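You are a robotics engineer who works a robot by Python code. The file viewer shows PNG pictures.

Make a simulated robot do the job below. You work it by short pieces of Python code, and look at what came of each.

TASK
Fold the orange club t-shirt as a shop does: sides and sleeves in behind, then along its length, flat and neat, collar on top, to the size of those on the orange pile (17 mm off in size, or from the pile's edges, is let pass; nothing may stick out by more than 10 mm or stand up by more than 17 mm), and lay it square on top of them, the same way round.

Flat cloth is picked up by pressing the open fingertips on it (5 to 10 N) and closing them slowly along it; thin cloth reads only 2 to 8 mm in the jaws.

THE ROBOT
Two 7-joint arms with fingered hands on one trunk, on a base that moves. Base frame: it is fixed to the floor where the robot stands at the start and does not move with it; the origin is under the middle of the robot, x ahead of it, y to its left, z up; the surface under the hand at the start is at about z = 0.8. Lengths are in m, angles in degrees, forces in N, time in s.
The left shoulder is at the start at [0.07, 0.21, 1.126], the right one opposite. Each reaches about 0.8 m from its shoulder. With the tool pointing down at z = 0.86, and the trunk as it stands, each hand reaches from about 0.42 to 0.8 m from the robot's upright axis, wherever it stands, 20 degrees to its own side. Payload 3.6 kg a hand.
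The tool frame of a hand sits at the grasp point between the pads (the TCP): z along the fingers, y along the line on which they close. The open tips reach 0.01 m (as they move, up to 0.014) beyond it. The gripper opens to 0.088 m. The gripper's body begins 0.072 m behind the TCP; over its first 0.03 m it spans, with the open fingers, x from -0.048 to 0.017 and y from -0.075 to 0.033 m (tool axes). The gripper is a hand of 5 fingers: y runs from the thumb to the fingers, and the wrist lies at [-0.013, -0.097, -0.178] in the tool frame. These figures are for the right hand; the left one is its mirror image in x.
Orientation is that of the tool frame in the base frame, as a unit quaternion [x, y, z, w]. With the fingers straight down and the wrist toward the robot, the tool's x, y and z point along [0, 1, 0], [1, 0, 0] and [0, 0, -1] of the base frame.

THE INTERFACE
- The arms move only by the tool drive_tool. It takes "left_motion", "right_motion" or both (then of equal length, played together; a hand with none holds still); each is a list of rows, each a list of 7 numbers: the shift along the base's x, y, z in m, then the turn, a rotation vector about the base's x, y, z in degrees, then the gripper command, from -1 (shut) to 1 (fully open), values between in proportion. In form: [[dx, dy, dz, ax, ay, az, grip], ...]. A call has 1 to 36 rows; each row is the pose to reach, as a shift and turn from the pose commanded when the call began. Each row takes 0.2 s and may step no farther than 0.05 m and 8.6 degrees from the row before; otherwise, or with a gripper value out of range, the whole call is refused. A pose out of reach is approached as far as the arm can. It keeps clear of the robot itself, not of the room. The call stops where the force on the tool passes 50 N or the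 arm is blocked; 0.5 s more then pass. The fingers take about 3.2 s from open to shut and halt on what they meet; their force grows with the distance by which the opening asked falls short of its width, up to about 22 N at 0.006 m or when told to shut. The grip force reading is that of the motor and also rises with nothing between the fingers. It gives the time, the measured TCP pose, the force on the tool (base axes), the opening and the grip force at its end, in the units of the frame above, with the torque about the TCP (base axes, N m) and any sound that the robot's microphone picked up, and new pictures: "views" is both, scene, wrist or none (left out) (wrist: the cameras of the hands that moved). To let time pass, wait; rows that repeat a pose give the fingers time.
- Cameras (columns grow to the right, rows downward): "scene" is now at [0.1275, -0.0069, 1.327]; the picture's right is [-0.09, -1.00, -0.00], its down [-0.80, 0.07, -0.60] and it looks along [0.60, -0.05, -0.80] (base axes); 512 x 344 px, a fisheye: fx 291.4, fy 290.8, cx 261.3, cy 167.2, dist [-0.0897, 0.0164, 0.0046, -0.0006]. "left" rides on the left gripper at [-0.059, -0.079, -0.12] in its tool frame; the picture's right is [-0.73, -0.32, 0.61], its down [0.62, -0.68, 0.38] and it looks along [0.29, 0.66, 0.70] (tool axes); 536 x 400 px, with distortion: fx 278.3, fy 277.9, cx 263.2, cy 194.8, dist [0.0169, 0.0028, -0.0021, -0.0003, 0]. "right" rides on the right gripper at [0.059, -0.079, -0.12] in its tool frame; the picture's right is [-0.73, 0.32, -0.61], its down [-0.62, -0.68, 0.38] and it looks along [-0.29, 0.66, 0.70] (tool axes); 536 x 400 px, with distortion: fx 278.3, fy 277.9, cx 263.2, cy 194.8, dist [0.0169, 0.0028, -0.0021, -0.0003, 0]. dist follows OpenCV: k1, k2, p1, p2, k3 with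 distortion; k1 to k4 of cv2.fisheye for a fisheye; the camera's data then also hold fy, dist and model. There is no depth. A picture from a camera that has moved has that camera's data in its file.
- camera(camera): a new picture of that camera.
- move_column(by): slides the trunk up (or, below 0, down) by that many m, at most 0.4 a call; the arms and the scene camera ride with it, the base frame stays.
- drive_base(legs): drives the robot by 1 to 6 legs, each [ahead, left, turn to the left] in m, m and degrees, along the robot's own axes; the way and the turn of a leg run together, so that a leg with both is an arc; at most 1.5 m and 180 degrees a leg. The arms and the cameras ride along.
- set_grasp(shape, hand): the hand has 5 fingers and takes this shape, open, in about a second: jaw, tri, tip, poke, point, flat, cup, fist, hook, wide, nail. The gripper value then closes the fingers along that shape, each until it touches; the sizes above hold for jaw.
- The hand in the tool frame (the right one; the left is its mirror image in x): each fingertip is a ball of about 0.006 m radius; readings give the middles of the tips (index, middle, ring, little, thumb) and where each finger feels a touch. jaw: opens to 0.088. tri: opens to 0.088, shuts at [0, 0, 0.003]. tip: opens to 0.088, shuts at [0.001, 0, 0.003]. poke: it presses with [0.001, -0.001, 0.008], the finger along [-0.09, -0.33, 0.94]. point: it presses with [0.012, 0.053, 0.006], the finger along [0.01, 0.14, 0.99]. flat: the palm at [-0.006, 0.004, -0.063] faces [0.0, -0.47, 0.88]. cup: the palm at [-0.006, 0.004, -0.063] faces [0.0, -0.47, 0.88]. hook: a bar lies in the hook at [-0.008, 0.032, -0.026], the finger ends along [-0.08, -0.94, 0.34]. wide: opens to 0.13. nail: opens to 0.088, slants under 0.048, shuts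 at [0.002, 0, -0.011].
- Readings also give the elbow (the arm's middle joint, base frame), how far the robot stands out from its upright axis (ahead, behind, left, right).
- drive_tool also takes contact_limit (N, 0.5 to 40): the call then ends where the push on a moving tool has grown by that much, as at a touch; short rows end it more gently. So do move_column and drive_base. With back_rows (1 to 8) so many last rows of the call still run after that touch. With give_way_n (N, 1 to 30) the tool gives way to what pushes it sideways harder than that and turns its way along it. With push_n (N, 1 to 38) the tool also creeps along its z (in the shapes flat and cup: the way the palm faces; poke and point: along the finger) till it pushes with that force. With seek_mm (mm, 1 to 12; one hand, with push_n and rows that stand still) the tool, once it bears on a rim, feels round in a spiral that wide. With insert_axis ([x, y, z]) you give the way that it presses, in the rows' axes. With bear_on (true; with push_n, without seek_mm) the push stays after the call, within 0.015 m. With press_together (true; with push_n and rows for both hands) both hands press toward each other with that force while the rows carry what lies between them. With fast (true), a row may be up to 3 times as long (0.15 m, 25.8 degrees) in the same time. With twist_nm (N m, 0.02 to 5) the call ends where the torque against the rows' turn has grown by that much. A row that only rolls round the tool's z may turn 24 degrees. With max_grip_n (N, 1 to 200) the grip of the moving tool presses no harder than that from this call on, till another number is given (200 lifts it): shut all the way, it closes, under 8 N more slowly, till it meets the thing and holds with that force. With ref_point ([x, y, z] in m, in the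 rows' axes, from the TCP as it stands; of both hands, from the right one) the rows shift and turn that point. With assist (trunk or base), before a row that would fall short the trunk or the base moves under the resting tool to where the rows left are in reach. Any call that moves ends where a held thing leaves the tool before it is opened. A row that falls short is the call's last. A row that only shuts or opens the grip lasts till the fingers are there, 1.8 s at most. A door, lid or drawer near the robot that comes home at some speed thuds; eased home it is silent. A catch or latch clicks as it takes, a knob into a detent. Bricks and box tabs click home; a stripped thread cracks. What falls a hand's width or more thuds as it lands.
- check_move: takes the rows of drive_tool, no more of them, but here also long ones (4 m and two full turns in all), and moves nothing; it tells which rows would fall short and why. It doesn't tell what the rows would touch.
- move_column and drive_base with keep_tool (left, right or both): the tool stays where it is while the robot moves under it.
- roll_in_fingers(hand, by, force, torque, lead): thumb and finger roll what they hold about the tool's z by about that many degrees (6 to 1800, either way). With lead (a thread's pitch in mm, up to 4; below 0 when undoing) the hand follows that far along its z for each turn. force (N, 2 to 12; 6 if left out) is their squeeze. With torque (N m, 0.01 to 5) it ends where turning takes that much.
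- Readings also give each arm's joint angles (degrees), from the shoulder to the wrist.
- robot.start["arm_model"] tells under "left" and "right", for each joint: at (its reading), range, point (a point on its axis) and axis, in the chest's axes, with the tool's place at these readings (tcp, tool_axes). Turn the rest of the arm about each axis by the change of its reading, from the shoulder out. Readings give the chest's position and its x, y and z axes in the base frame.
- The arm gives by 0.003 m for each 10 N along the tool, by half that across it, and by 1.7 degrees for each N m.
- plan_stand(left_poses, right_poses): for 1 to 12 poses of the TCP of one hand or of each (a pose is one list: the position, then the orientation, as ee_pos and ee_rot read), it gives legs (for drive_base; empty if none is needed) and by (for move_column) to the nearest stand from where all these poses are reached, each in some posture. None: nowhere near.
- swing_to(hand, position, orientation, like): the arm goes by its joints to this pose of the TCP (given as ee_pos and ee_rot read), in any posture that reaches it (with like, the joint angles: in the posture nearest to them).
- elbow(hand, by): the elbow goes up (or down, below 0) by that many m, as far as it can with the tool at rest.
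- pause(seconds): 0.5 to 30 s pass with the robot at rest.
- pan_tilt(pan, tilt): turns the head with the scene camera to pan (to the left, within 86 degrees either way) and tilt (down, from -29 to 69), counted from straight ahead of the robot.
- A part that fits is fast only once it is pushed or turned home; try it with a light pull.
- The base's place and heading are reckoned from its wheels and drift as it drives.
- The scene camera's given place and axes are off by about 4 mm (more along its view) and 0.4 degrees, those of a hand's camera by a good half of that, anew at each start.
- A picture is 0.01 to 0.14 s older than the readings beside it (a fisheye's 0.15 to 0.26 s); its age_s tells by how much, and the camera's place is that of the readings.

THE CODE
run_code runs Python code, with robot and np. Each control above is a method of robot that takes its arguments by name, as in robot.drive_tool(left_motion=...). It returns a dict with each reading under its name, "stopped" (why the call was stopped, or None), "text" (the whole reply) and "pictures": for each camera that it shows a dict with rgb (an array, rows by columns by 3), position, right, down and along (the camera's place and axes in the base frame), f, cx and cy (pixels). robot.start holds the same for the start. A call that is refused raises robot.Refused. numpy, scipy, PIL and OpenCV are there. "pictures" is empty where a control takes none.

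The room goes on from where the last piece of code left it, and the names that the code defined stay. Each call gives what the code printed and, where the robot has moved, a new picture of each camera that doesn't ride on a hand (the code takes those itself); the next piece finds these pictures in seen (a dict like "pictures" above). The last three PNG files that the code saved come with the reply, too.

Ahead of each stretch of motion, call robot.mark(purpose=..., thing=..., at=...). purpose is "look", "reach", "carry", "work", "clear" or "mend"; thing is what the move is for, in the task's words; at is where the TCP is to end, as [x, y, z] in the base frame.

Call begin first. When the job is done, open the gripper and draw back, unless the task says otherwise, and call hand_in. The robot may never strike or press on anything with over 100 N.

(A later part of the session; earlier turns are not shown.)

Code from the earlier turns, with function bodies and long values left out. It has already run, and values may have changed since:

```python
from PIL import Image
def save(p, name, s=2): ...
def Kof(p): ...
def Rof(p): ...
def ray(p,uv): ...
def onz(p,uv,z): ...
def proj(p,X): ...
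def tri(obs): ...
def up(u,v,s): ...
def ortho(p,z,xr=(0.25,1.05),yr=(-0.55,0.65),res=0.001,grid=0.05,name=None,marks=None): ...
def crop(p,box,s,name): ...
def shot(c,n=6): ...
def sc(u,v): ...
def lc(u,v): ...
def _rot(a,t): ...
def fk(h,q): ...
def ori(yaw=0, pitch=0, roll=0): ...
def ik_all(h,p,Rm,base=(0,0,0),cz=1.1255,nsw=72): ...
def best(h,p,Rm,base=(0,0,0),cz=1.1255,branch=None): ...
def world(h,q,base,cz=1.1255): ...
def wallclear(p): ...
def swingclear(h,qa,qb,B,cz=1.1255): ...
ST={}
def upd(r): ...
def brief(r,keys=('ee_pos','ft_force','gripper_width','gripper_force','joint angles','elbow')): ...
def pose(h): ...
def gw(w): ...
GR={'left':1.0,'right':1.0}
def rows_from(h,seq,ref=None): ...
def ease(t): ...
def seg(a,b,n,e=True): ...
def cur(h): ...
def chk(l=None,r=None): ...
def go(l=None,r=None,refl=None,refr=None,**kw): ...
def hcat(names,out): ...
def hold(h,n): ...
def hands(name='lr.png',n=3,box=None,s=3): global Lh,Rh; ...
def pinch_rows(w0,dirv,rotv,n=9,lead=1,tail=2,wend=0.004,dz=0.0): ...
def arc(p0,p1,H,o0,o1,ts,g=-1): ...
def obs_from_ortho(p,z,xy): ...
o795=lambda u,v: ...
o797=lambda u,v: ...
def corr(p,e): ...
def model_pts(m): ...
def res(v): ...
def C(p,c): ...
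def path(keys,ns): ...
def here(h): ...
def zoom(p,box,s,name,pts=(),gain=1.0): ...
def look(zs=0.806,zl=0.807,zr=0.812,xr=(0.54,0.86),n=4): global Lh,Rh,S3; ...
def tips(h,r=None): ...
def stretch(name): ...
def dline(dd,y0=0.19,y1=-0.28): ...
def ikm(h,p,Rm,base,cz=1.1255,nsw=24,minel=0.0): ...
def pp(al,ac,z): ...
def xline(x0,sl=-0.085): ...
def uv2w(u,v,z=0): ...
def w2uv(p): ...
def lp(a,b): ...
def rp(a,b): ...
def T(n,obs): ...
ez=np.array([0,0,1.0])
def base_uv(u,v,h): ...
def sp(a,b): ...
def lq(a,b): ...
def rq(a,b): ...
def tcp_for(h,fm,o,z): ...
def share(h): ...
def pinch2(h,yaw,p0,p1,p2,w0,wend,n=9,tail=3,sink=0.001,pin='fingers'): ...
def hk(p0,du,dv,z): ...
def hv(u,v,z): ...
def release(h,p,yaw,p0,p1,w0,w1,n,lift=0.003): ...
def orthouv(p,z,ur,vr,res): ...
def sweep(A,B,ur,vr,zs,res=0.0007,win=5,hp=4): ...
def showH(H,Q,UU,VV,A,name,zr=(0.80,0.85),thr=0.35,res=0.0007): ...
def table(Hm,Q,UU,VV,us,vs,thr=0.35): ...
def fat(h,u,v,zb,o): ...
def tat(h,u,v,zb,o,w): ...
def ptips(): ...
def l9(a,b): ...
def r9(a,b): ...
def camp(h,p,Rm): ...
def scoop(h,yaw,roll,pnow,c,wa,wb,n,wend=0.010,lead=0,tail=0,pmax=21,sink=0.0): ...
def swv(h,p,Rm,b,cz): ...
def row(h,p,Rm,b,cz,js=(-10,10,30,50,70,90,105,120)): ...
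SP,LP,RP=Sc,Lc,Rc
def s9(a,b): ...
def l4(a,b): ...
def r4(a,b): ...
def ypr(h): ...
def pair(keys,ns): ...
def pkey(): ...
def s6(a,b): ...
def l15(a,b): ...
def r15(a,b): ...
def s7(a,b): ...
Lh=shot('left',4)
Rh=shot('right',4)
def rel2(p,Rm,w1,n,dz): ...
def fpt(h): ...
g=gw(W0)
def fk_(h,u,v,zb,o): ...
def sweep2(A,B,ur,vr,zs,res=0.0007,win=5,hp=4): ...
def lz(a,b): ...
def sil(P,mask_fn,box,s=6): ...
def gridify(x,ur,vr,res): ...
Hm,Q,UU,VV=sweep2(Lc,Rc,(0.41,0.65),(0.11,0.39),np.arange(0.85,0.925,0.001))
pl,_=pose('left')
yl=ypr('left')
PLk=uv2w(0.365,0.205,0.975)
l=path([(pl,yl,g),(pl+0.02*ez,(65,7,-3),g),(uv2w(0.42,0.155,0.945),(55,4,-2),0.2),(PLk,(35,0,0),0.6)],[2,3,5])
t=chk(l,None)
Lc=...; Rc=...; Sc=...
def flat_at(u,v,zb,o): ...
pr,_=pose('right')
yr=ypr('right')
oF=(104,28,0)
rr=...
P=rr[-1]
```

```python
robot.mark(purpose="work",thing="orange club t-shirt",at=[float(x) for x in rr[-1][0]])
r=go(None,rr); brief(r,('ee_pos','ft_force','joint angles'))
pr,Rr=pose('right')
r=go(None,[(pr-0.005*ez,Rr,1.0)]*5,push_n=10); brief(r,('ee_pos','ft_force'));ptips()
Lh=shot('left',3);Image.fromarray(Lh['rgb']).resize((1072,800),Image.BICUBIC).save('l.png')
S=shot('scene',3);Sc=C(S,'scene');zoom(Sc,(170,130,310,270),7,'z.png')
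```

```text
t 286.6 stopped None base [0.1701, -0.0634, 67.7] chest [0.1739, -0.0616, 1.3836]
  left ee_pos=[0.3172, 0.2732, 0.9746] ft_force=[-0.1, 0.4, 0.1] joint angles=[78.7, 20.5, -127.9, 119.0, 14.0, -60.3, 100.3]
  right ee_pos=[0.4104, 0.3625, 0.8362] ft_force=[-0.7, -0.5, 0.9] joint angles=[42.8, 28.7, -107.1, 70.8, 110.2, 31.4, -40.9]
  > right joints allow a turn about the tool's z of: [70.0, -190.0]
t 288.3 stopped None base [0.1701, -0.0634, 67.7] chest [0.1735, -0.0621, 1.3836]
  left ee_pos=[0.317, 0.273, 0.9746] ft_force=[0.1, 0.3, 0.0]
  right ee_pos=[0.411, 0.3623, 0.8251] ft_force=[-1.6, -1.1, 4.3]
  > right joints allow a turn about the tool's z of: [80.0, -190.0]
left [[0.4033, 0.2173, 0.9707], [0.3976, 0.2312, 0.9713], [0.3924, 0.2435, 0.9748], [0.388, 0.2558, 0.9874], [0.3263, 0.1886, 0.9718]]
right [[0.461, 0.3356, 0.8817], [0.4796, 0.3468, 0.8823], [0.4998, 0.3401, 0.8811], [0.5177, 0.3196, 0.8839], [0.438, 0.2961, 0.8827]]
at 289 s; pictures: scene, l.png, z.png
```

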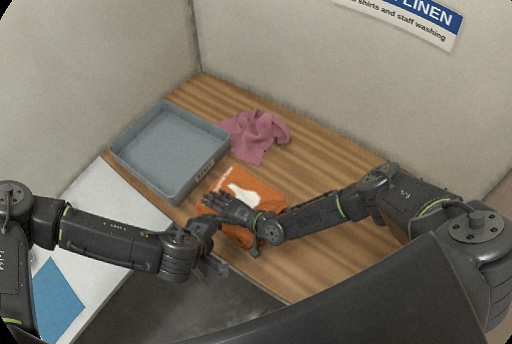

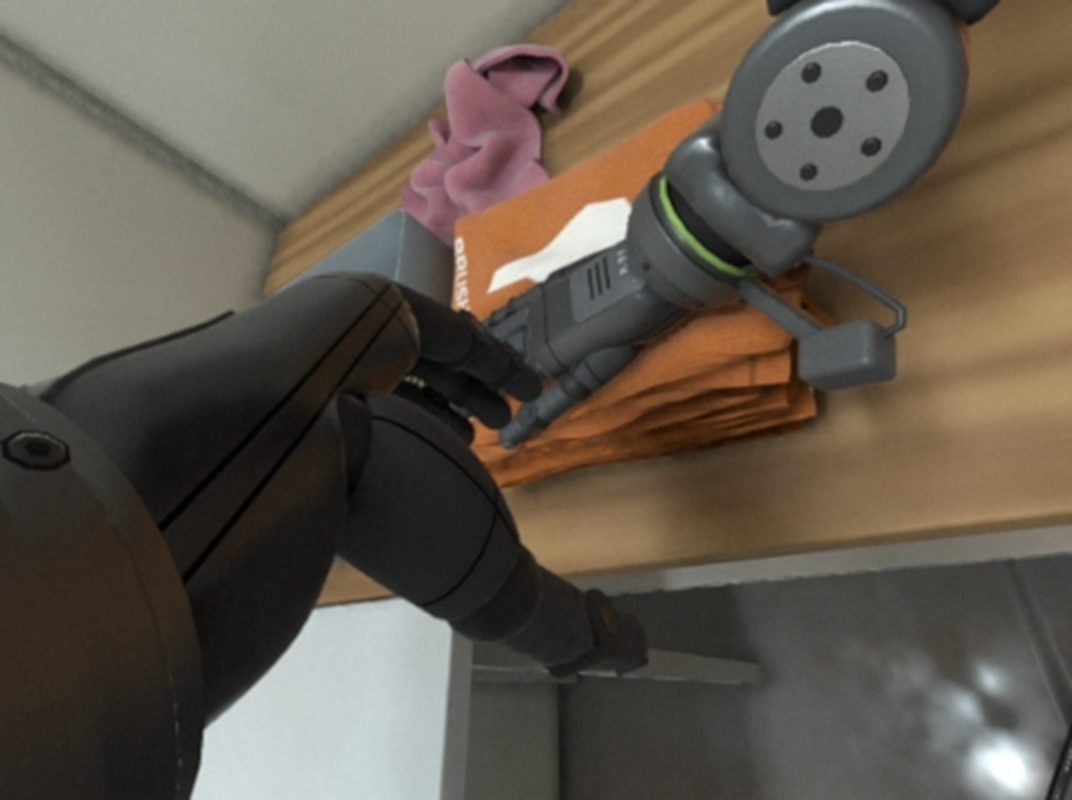

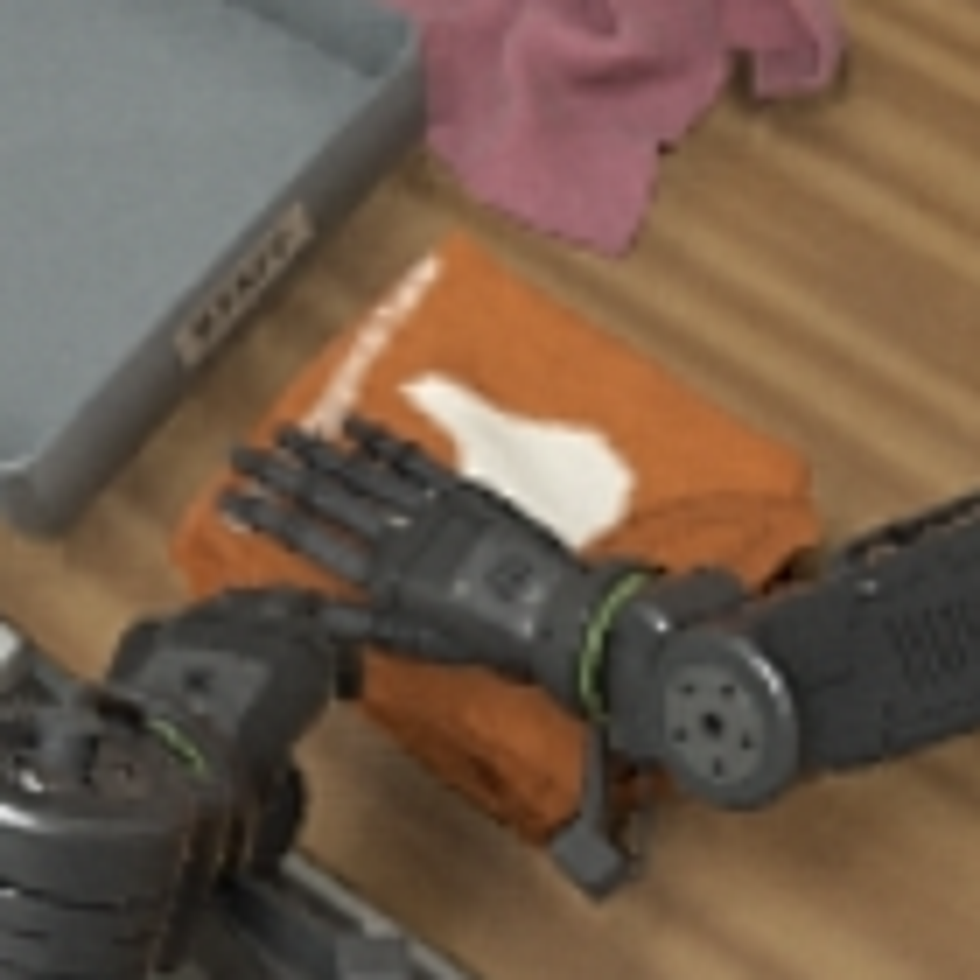

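```python
pr,Rr=pose('right')
r=go(None,[(pr-0.002*ez,Rr,1.0)]*3,push_n=10); brief(r,('ee_pos','ft_force'))
pr,_=pose('right');yr=ypr('right')
oG=(101,24,0)
rr=path([(pr,yr,1.0),(pr+0.040*ez,(104,27,0),1.0),flat_at(0.535,0.338,0.922,(102,25,0)),flat_at(0.586,0.338,0.910,oG),flat_at(0.588,0.338,0.876,oG)],[3,2,2,3])
t=chk(None,rr);print(t)
P=rr[-1];print('cam',np.round(w2uv(camp('right',P[0],P[1])),3),camp('right',P[0],P[1])[2])
if t.startswith('every'):
    robot.mark(purpose="work",thing="orange club t-shirt",at=[float(x) for x in rr[-1][0]])
    r=go(None,rr); brief(r,('ee_pos','ft_force','joint angles'))
    pr,Rr=pose('right')
    r=go(None,[(pr-0.005*ez,Rr,1.0)]*3,push_n=6); brief(r,('ee_pos','ft_force'));ptips()
    Lh=shot('left',3);Image.fromarray(Lh['rgb']).resize((1072,800),Image.BICUBIC).save('l.png')
    S=shot('scene',3);Sc=C(S,'scene');zoom(Sc,(170,130,310,270),7,'z.png')
```

```text
t 290.0 stopped None base [0.1701, -0.0634, 67.7] chest [0.1732, -0.0627, 1.3836]
  left ee_pos=[0.3169, 0.2728, 0.9747] ft_force=[-0.3, 0.2, 0.1]
  right ee_pos=[0.4111, 0.3626, 0.8229] ft_force=[-1.0, -1.1, 8.9]
  > right joints allow a turn about the tool's z of: [80.0, -190.0]
every row is in reach
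right fingertips at the last pose, as now bent (base frame): [[0.492, 0.44, 0.888], [0.509, 0.453, 0.887], [0.529, 0.449, 0.887], [0.551, 0.432, 0.891], [0.476, 0.398, 0.891]]
cam [0.52 0.15] 0.9150782377187061
t 293.0 stopped None base [0.1701, -0.0634, 67.7] chest [0.1742, -0.0615, 1.3831]
  left ee_pos=[0.3174, 0.2732, 0.9746] ft_force=[-0.7, 0.3, 0.5] joint angles=[78.8, 20.5, -127.9, 119.1, 14.0, -60.4, 100.3]
  right ee_pos=[0.515, 0.3785, 0.8355] ft_force=[-0.7, 0.0, 0.8] joint angles=[45.3, 33.2, -103.4, 61.4, 92.4, 21.9, -19.1]
  > right joints allow a turn about the tool's z of: [190.0, -70.0]
t 293.9 stopped None base [0.1701, -0.0634, 67.7] chest [0.1741, -0.0617, 1.3831]
  left ee_pos=[0.3173, 0.2731, 0.9746] ft_force=[-0.4, 0.3, 0.7]
  right ee_pos=[0.5154, 0.3784, 0.8318] ft_force=[-0.8, 0.3, 2.6]
  > right joints allow a turn about the tool's z of: [190.0, -70.0]
left [[0.4036, 0.2173, 0.9707], [0.3979, 0.2313, 0.9713], [0.3928, 0.2435, 0.9748], [0.3883, 0.2559, 0.9874], [0.3266, 0.1886, 0.9718]]
right [[0.5697, 0.335, 0.8845], [0.5889, 0.3446, 0.8829], [0.6064, 0.3365, 0.8837], [0.6254, 0.3161, 0.888], [0.5452, 0.2985, 0.8872]]
at 294 s; pictures: scene, l.png, z.png
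```

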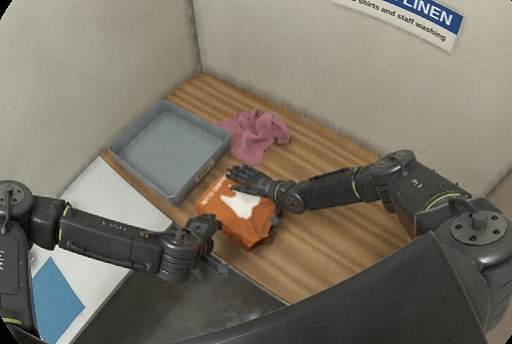

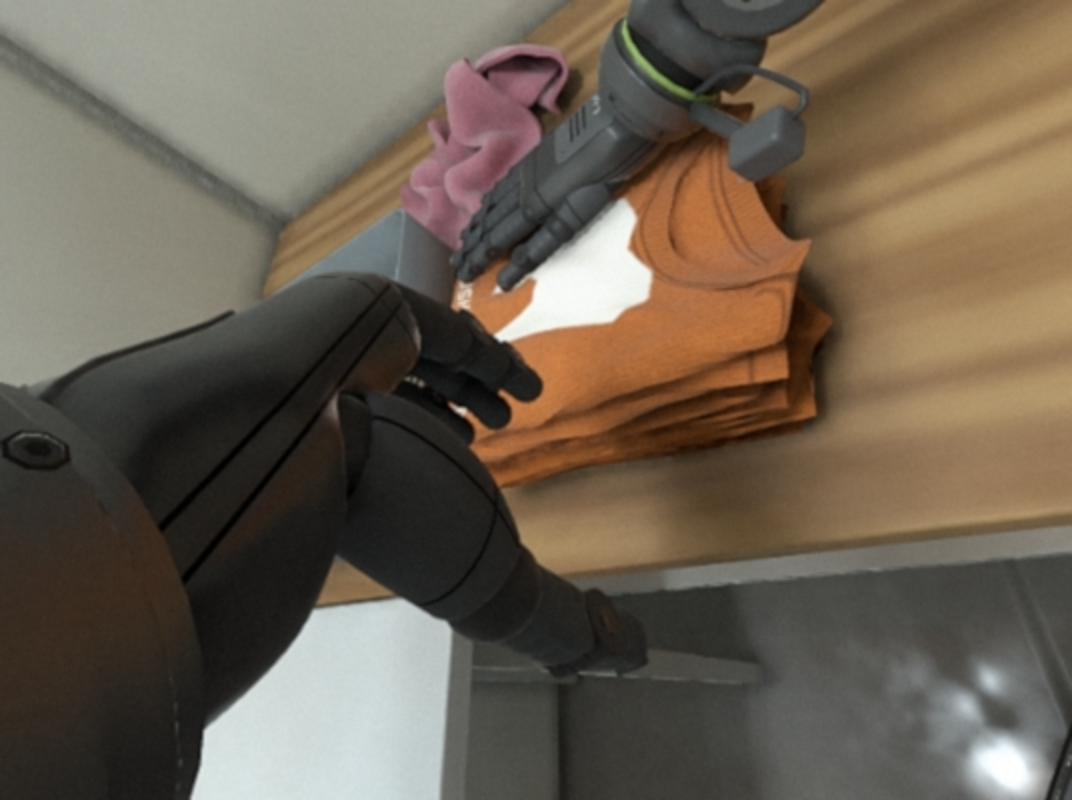

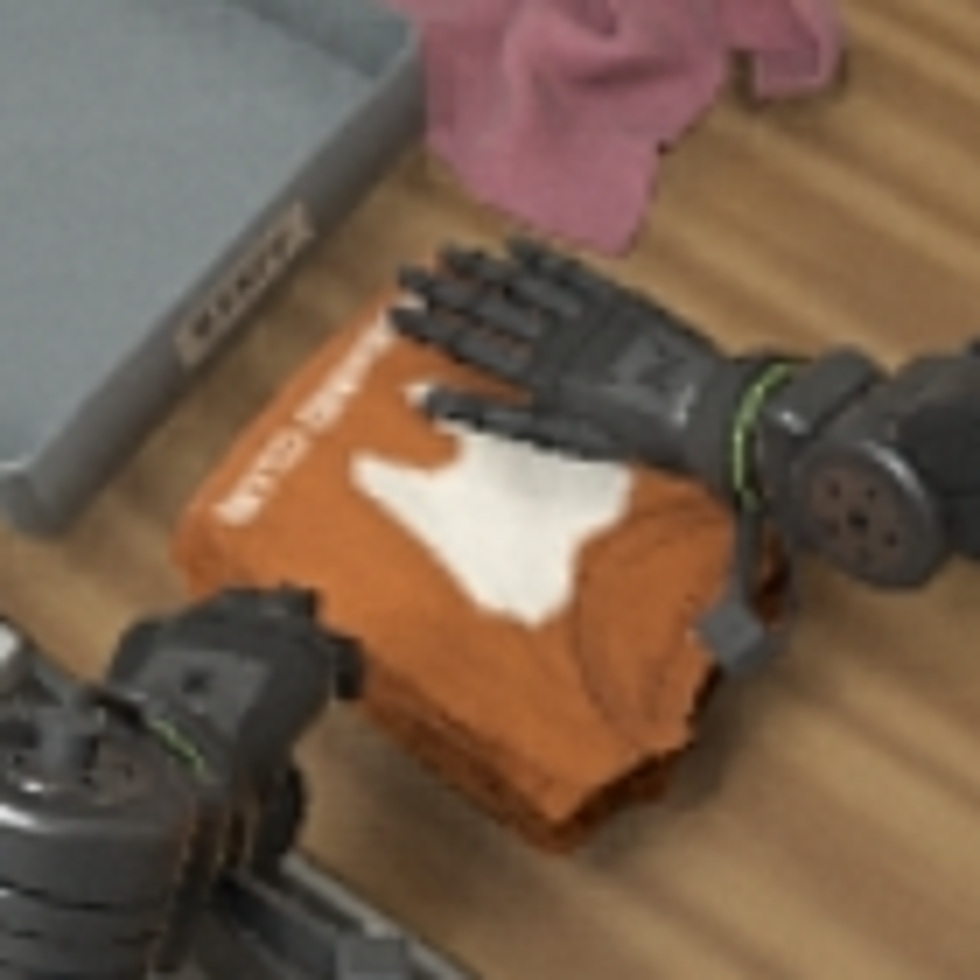

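```python
pr,Rr=pose('right')
r=go(None,[(pr-0.005*ez,Rr,1.0)]*4,push_n=8); brief(r,('ee_pos','ft_force'))
pr,_=pose('right');yr=ypr('right')
PRk=uv2w(0.635,0.10,0.975)
rr=path([(pr,yr,1.0),(pr+0.045*ez,(102,23,0),1.0),(uv2w(0.61,0.19,0.945),(110,18,0),1.0),(PRk,(118,12,0),1.0)],[3,4,4])
t=chk(None,rr);print(t)
if t.startswith('every'):
    robot.mark(purpose="clear",thing="orange club t-shirt",at=[float(x) for x in PRk])
    r=go(None,rr); brief(r,('ee_pos','ft_force','joint angles','elbow'))
    hands('lr2.png',8,(0,0,536,400),1.55);Lc=C(Lh,'left');Rc=C(Rh,'right')
    S=shot('scene',8);Sc=C(S,'scene');zoom(Sc,(170,130,310,270),7,'z.png')
```

```text
t 295.4 stopped None base [0.1701, -0.0634, 67.7] chest [0.1738, -0.0621, 1.3831]
  left ee_pos=[0.3172, 0.273, 0.9747] ft_force=[-0.3, 0.5, 0.4]
  right ee_pos=[0.5145, 0.379, 0.8266] ft_force=[-0.7, -0.8, 4.7]
  > right joints allow a turn about the tool's z of: [180.0, -60.0]
every row is in reach
right fingertips at the last pose, as now bent (base frame): [[0.559, 0.283, 1.011], [0.572, 0.3, 1.009], [0.592, 0.302, 1.01], [0.617, 0.294, 1.018], [0.555, 0.239, 1.022]]
t 298.5 stopped None base [0.1701, -0.0634, 67.7] chest [0.1748, -0.0627, 1.3832]
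  left ee_pos=[0.3178, 0.273, 0.9746] ft_force=[-0.7, 0.6, 0.2] joint angles=[78.8, 20.6, -127.9, 119.0, 14.0, -60.2, 100.2] elbow=[0.032, 0.377, 1.309]
  right ee_pos=[0.6038, 0.2216, 0.9741] ft_force=[-0.3, -0.4, 0.3] joint angles=[24.5, 74.2, -62.0, 101.5, 118.4, -18.8, -65.2] elbow=[0.682, -0.135, 1.29]
  > right joints allow a turn about the tool's z of: [0.0, -170.0]
at 299 s; pictures: scene, lr2.png, z.png
```

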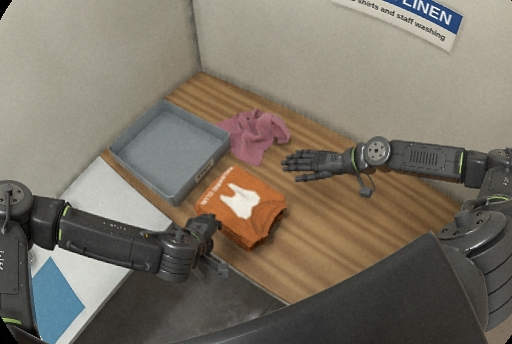

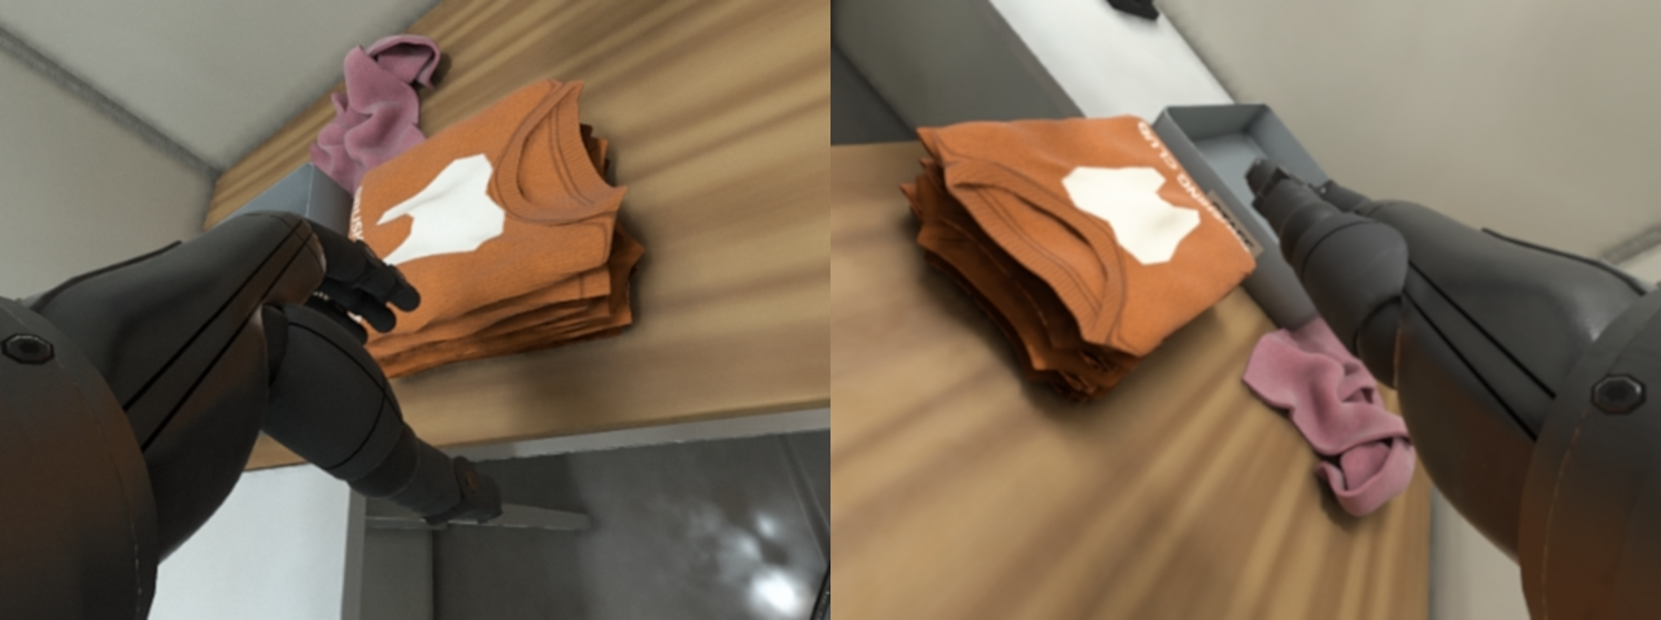

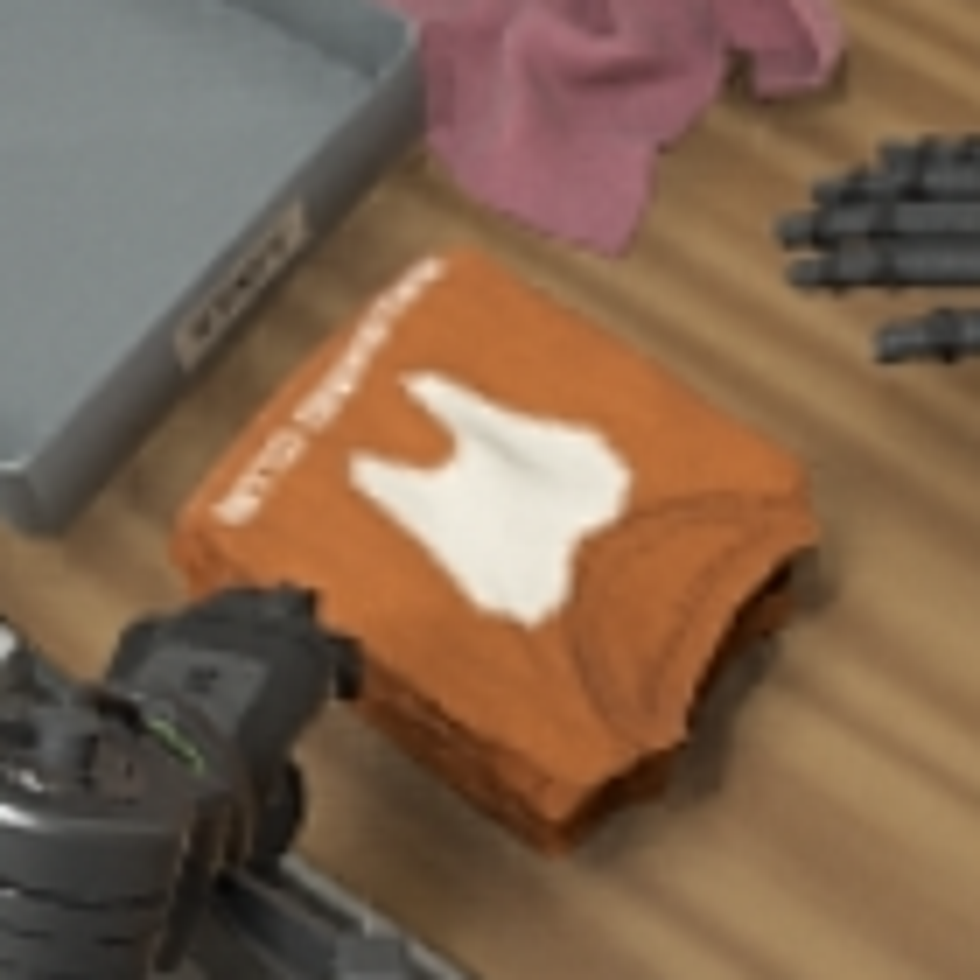

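```python
L2,R2,S2=Lc,Rc,Sc
crop(Lh,(210,35,430,255),5,'l.png');crop(Rh,(35,60,295,275),5,'r.png')
a,_,_=orthouv(S2,0.880,(0.40,0.66),(0.10,0.40),0.0003);b,_,_=orthouv(SP,0.8525,(0.40,0.66),(0.10,0.40),0.0003)
Image.fromarray(np.hstack([gridify(a,(0.40,0.66),(0.10,0.40),0.0003),gridify(b,(0.40,0.66),(0.10,0.40),0.0003)])).resize((1600,694),Image.BICUBIC).save('cmp2.png')
```

```text
at 299 s; pictures: l.png, r.png, cmp2.png
```

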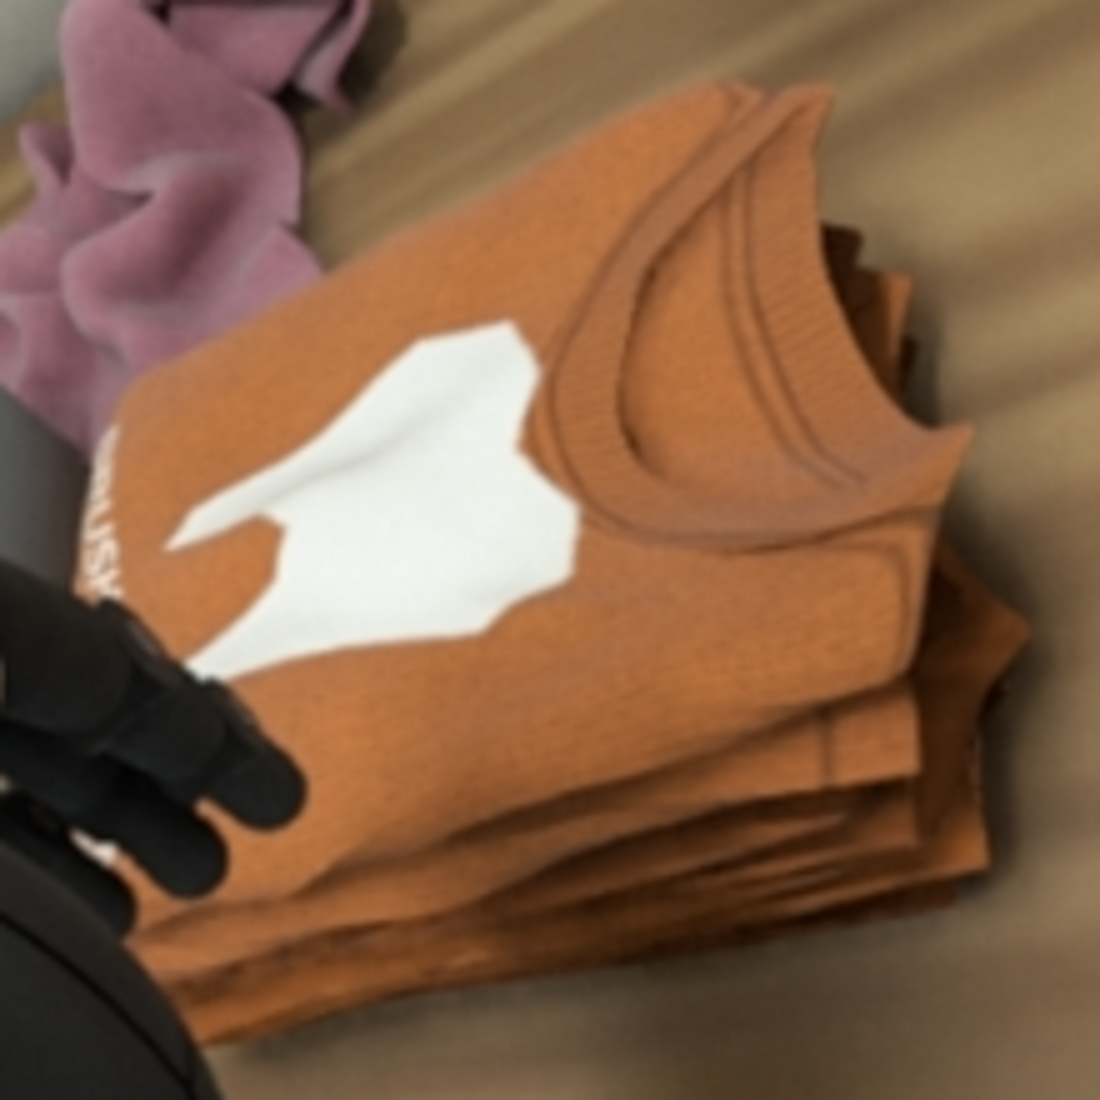

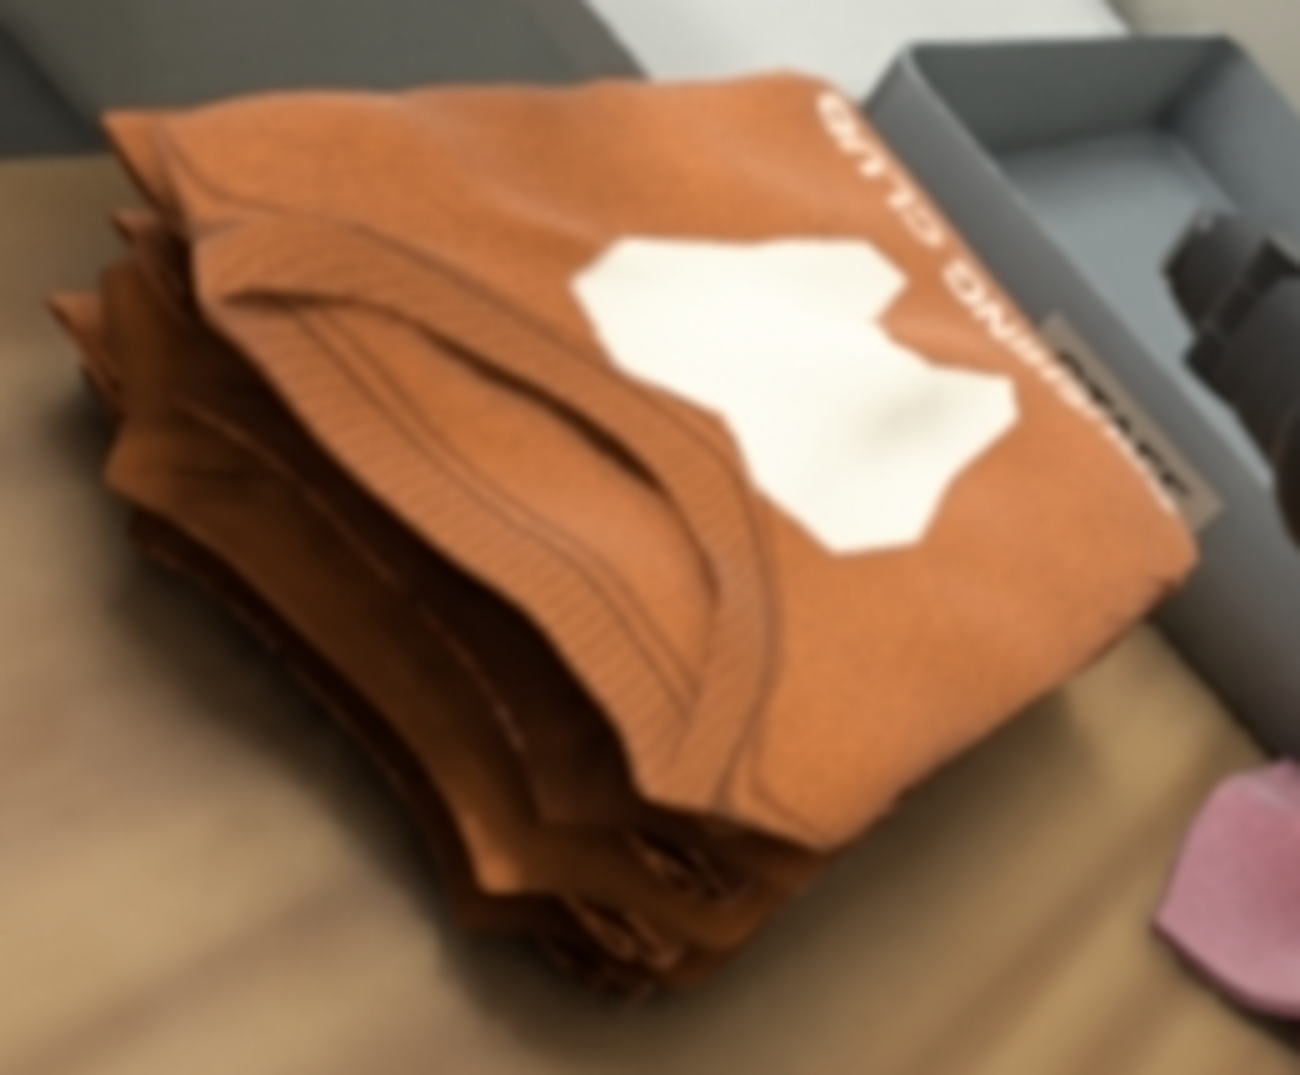

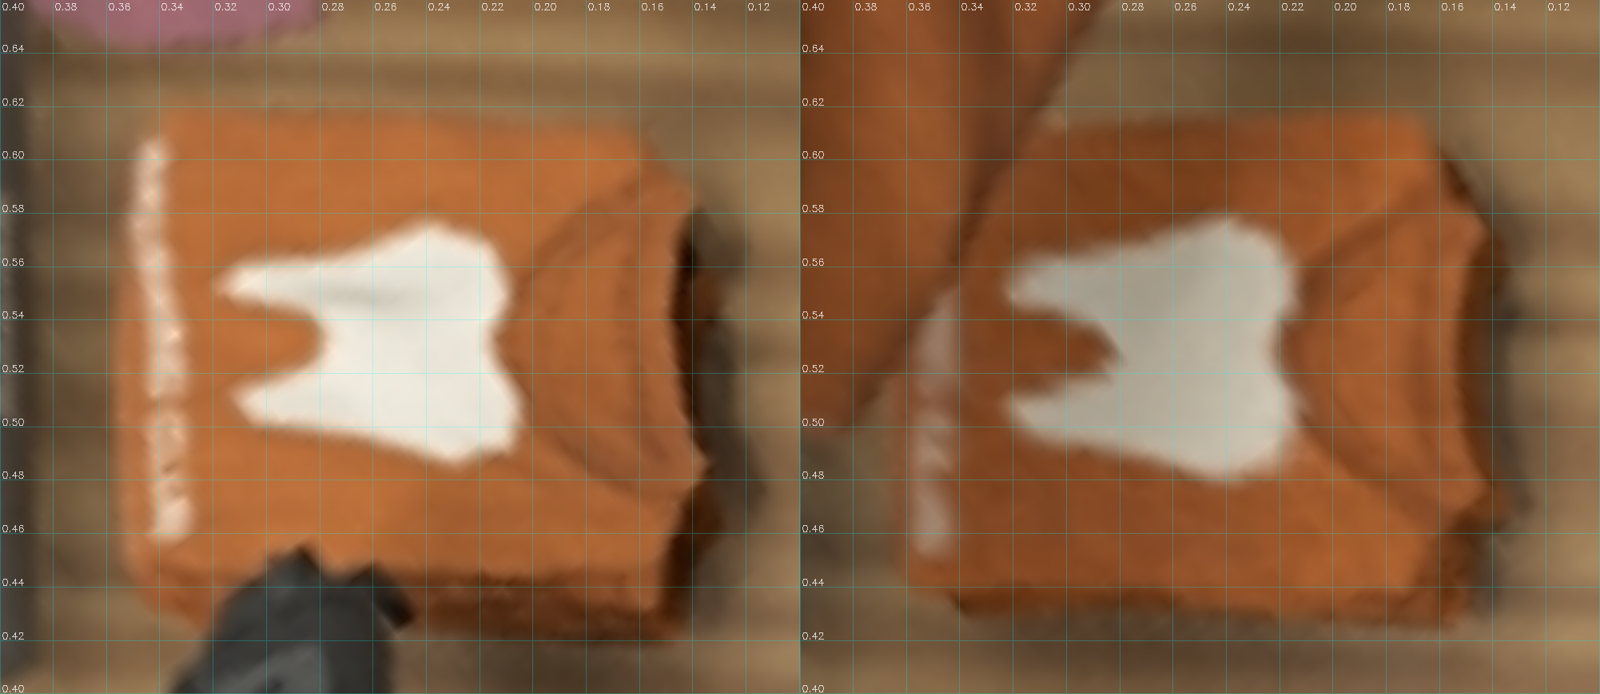

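```python
def l5(a,b): return (210+(a+0.5)/5-0.5,35+(b+0.5)/5-0.5)
def r5(a,b): return (35+(a+0.5)/5-0.5,60+(b+0.5)/5-0.5)
for n,a,b in (('near tip',(973,426),(205,305)),('far tip',(834,86),(643,797)),('far shoulder',(722,82),(826,850)),('hem near corner',(919,772),(104,116)),('near shoulder',(908,672),(160,135)),
  ('logo far root',(163,549),(1012,381)),('logo far root2',(190,512),(1018,412)),('notch far',(268,513),(930,364)),('notch mid',(286,526),(915,352)),('notch near',(274,582),(876,322)),('logo near root2',(183,666),(908,282)),
  ('logo far top',(420,340),(920,540)),('logo far top2',(511,321),(838,553)),('logo dip',(519,449),(722,414)),('logo near top',(573,576),(571,286)),('logo near side',(486,632),(622,239)),('far fold corner',(130,385),(1196,555))):
    T(n,[(Lc,l5(*a)),(Rc,r5(*b))])
T('B',[(Sc,s7(232,513)),(Rc,r5(833,112))])
T('L of CLUB',[(Sc,s7(272,462)),(Rc,r5(893,190))])
Hm,Q,UU,VV=sweep2(Lc,Rc,(0.41,0.65),(0.11,0.39),np.arange(0.86,0.915,0.001),win=7,hp=6)
table(Hm,Q,UU,VV,np.arange(0.62,0.43,-0.015),np.arange(0.355,0.13,-0.015),thr=0.5)
```

```text
near tip [0.4454 0.2247 0.8894] uv [0.4808 0.133 ] [0.0008, 0.0008]
far tip [0.5434 0.25   0.883 ] uv [0.5819 0.1386] [0.0006, 0.0006]
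far shoulder [0.5644 0.2771 0.8804] uv [0.6078 0.1611] [0.0015, 0.0015]
hem near corner [0.3915 0.2378 0.8732] uv [0.4305 0.1565] [0.0009, 0.0009]
near shoulder [0.4051 0.2373 0.8835] uv [0.4438 0.1533] [0.0002, 0.0002]
logo far root [0.4728 0.414  0.8895] uv [0.5448 0.3133] [0.0004, 0.0004]
logo far root2 [0.4824 0.4076 0.8893] uv [0.5529 0.3051] [0.0001, 0.0001]
notch far [0.4696 0.3757 0.895 ] uv [0.5341 0.2764] [0.0005, 0.0005]
notch mid [0.4659 0.3716 0.8944] uv [0.5297 0.2731] [0.0019, 0.0019]
notch near [0.4528 0.3739 0.8902] uv [0.5173 0.2779] [0.0001, 0.0001]
logo near root2 [0.4377 0.4015 0.887 ] uv [0.5079 0.3079] [0.0, 0.0]
logo far top [0.5118 0.3425 0.889 ] uv [0.569  0.2355] [0.0001, 0.0001]
logo far top2 [0.5094 0.3194 0.8869] uv [0.5621 0.2134] [0.0001, 0.0001]
logo dip [0.4724 0.3133 0.8867] uv [0.5246 0.2146] [0.0002, 0.0002]
logo near top [0.4377 0.2982 0.8853] uv [0.4877 0.2066] [0.0006, 0.0006]
logo near side [0.4275 0.3155 0.888 ] uv [0.481  0.2256] [0.0003, 0.0003]
far fold corner [0.5359 0.4431 0.8895] uv [0.6124 0.3295] [0.0001, 0.0001]
B [0.3844 0.4117 0.8922] uv [0.4576 0.3284] [0.0012, 0.0012]
L of CLUB [0.41   0.4181 0.8913] uv [0.484  0.3296] [0.0024, 0.0024]
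         355   340   325   310   295   280   265   250   235   220   205   190   175   160   145
0.620      .     .     .     .     .     .     .     .     .     .     .     .     .     .     .
0.605    876   883   890   889   887     .   887   887   886   885     .   886   884     .   866
0.590      .   884   887     .   893   892     .   891   891   891   889   888   886   885     .
0.575      .   886   888     .   888   887   887   889   889   888   887   887   887   885   872
0.560      .   886   888   889   888   887   887   889   889   887   886   888   887   878     .
0.545      .   887   889   891   891   887   888   888   888   887   886   879   880   877     .
0.530      .     .   867   868   893   895   895   915   885   885   885   878   877   874     .
0.515      .     .     .   868   888   890   890   898   885   885   883   878   873   872   871
0.500      .     .     .     .   889   891   891   890   889   887   881   872   879   873   872
0.485      .     .     .     .     .     .   892   890   889   889   888   886     .   880     .
0.470      .     .     .     .     .     .   860   890   889   914   914   888   889   880   865
0.455      .   865     .     .   880   877     .   891   888   888   888   889   891   873   872
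0.440      .     .     .   860     .   878   878   877   878   879   879   879   878     .     .
at 299 s; pictures: none, as the robot has not moved
```

```python
for q in ((919,772),(830,785),(700,812),(600,850),(440,910),(250,960)):
    print('lower',[np.round(w2uv(np.ravel(onz(Lc,l5(*q),z))),4) for z in (0.867,0.872)])
for q in ((905,675),(800,712),(650,770),(450,845),(300,885),(130,940)):
    print('top  ',[np.round(w2uv(np.ravel(onz(Lc,l5(*q),z))),4) for z in (0.878,0.883)])
pl,_=pose('left');yl=ypr('left');print(yl,GR['left'],ST['left_gripper_width'])
WT=0.0716;gT=GR['left'];oT=(24,25,0)
def th(u,v,zc,o): return (tat('left',u,v,zc-0.006,o,WT),o,gT)
l=path([(pl,yl,gT),th(0.395,0.180,0.905,(27,18,0)),th(0.414,0.178,0.872,oT)],[4,3])
l2=path([th(0.414,0.178,0.872,oT),th(0.435,0.178,0.8715,oT)],[5])
print(chk(l+l2,None))
```

```text
lower [array([0.4343, 0.1583]), array([0.4317, 0.1575])]
lower [array([0.4367, 0.1727]), array([0.4341, 0.1716])]
lower [array([0.4391, 0.1961]), array([0.4364, 0.1945])]
lower [array([0.4374, 0.2165]), array([0.4348, 0.2144])]
lower [array([0.4347, 0.2526]), array([0.4321, 0.2498])]
lower [array([0.4361, 0.3025]), array([0.4335, 0.2985])]
top   [array([0.4468, 0.1548]), array([0.4438, 0.1541])]
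top   [array([0.4463, 0.1724]), array([0.4433, 0.1713])]
top   [array([0.4446, 0.2003]), array([0.4416, 0.1985])]
top   [array([0.4424, 0.2431]), array([0.4395, 0.2403])]
top   [array([0.4443, 0.2803]), array([0.4414, 0.2767])]
top   [array([0.4444, 0.3295]), array([0.4414, 0.3248])]
(np.float64(35.2), np.float64(0.0), np.float64(-0.3)) 0.5999999999999999 0.0716
every row is in reach
left fingertips at the last pose, as now bent (base frame): [[0.463, 0.286, 0.905], [0.458, 0.299, 0.905], [0.451, 0.311, 0.909], [0.441, 0.321, 0.921], [0.392, 0.26, 0.871]]
at 299 s; pictures: scene
```

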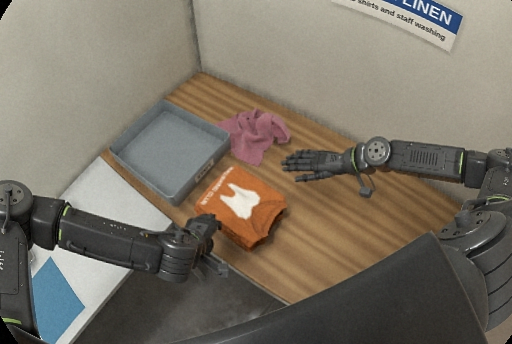

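```python
l=path([(pl,yl,gT),th(0.395,0.170,0.905,(27,18,0)),th(0.417,0.167,0.872,oT)],[4,3])
l2=path([th(0.417,0.167,0.872,oT),th(0.4365,0.167,0.8715,oT)],[5])
robot.mark(purpose="reach",thing="orange club t-shirt",at=[float(x) for x in l[-1][0]])
r=go(l,None); brief(r,('ee_pos','ft_force'));ptips()
Lh=shot('left',2);Image.fromarray(Lh['rgb']).resize((1072,800),Image.BICUBIC).save('l0.png')
robot.mark(purpose="work",thing="orange club t-shirt",at=[float(x) for x in l2[-1][0]])
r=go(l2,None,contact_limit=4); brief(r,('ee_pos','ft_force'));ptips()
Lh=shot('left',3);Image.fromarray(Lh['rgb']).resize((1072,800),Image.BICUBIC).save('l.png')
Rh=shot('right',3);crop(Rh,(35,40,295,275),4,'r.png')
```

```text
t 300.5 stopped None base [0.1701, -0.0634, 67.7] chest [0.175, -0.0628, 1.3834]
  left ee_pos=[0.4103, 0.2603, 0.8924] ft_force=[-1.1, 0.9, 1.7]
  right ee_pos=[0.604, 0.2215, 0.974] ft_force=[-0.9, -0.6, 0.5]
  > left joints allow a turn about the tool's z of: [230.0, -90.0]
left [[0.4918, 0.1782, 0.9058], [0.4887, 0.1929, 0.9066], [0.4846, 0.2056, 0.91], [0.4773, 0.2173, 0.9219], [0.4176, 0.1668, 0.8723]]
right [[0.6048, 0.1672, 1.0099], [0.62, 0.1817, 1.0088], [0.6407, 0.1797, 1.0107], [0.6633, 0.1666, 1.0189], [0.5927, 0.1258, 1.0219]]
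t 302.0 stopped None base [0.1701, -0.0634, 67.7] chest [0.1749, -0.063, 1.3842]
  left ee_pos=[0.43, 0.2645, 0.891] ft_force=[-1.3, 0.5, 1.8]
  right ee_pos=[0.604, 0.2215, 0.9741] ft_force=[-0.9, -0.7, 0.5]
  > left joints allow a turn about the tool's z of: [200.0, -80.0]
left [[0.5119, 0.1784, 0.9044], [0.5088, 0.1931, 0.9052], [0.5047, 0.2059, 0.9086], [0.4975, 0.2175, 0.9205], [0.4377, 0.167, 0.8709]]
right [[0.6047, 0.1671, 1.01], [0.6198, 0.1816, 1.0089], [0.6406, 0.1797, 1.0108], [0.6632, 0.1666, 1.019], [0.5926, 0.1258, 1.022]]
at 302 s; pictures: scene, l0.png, l.png, r.png
```

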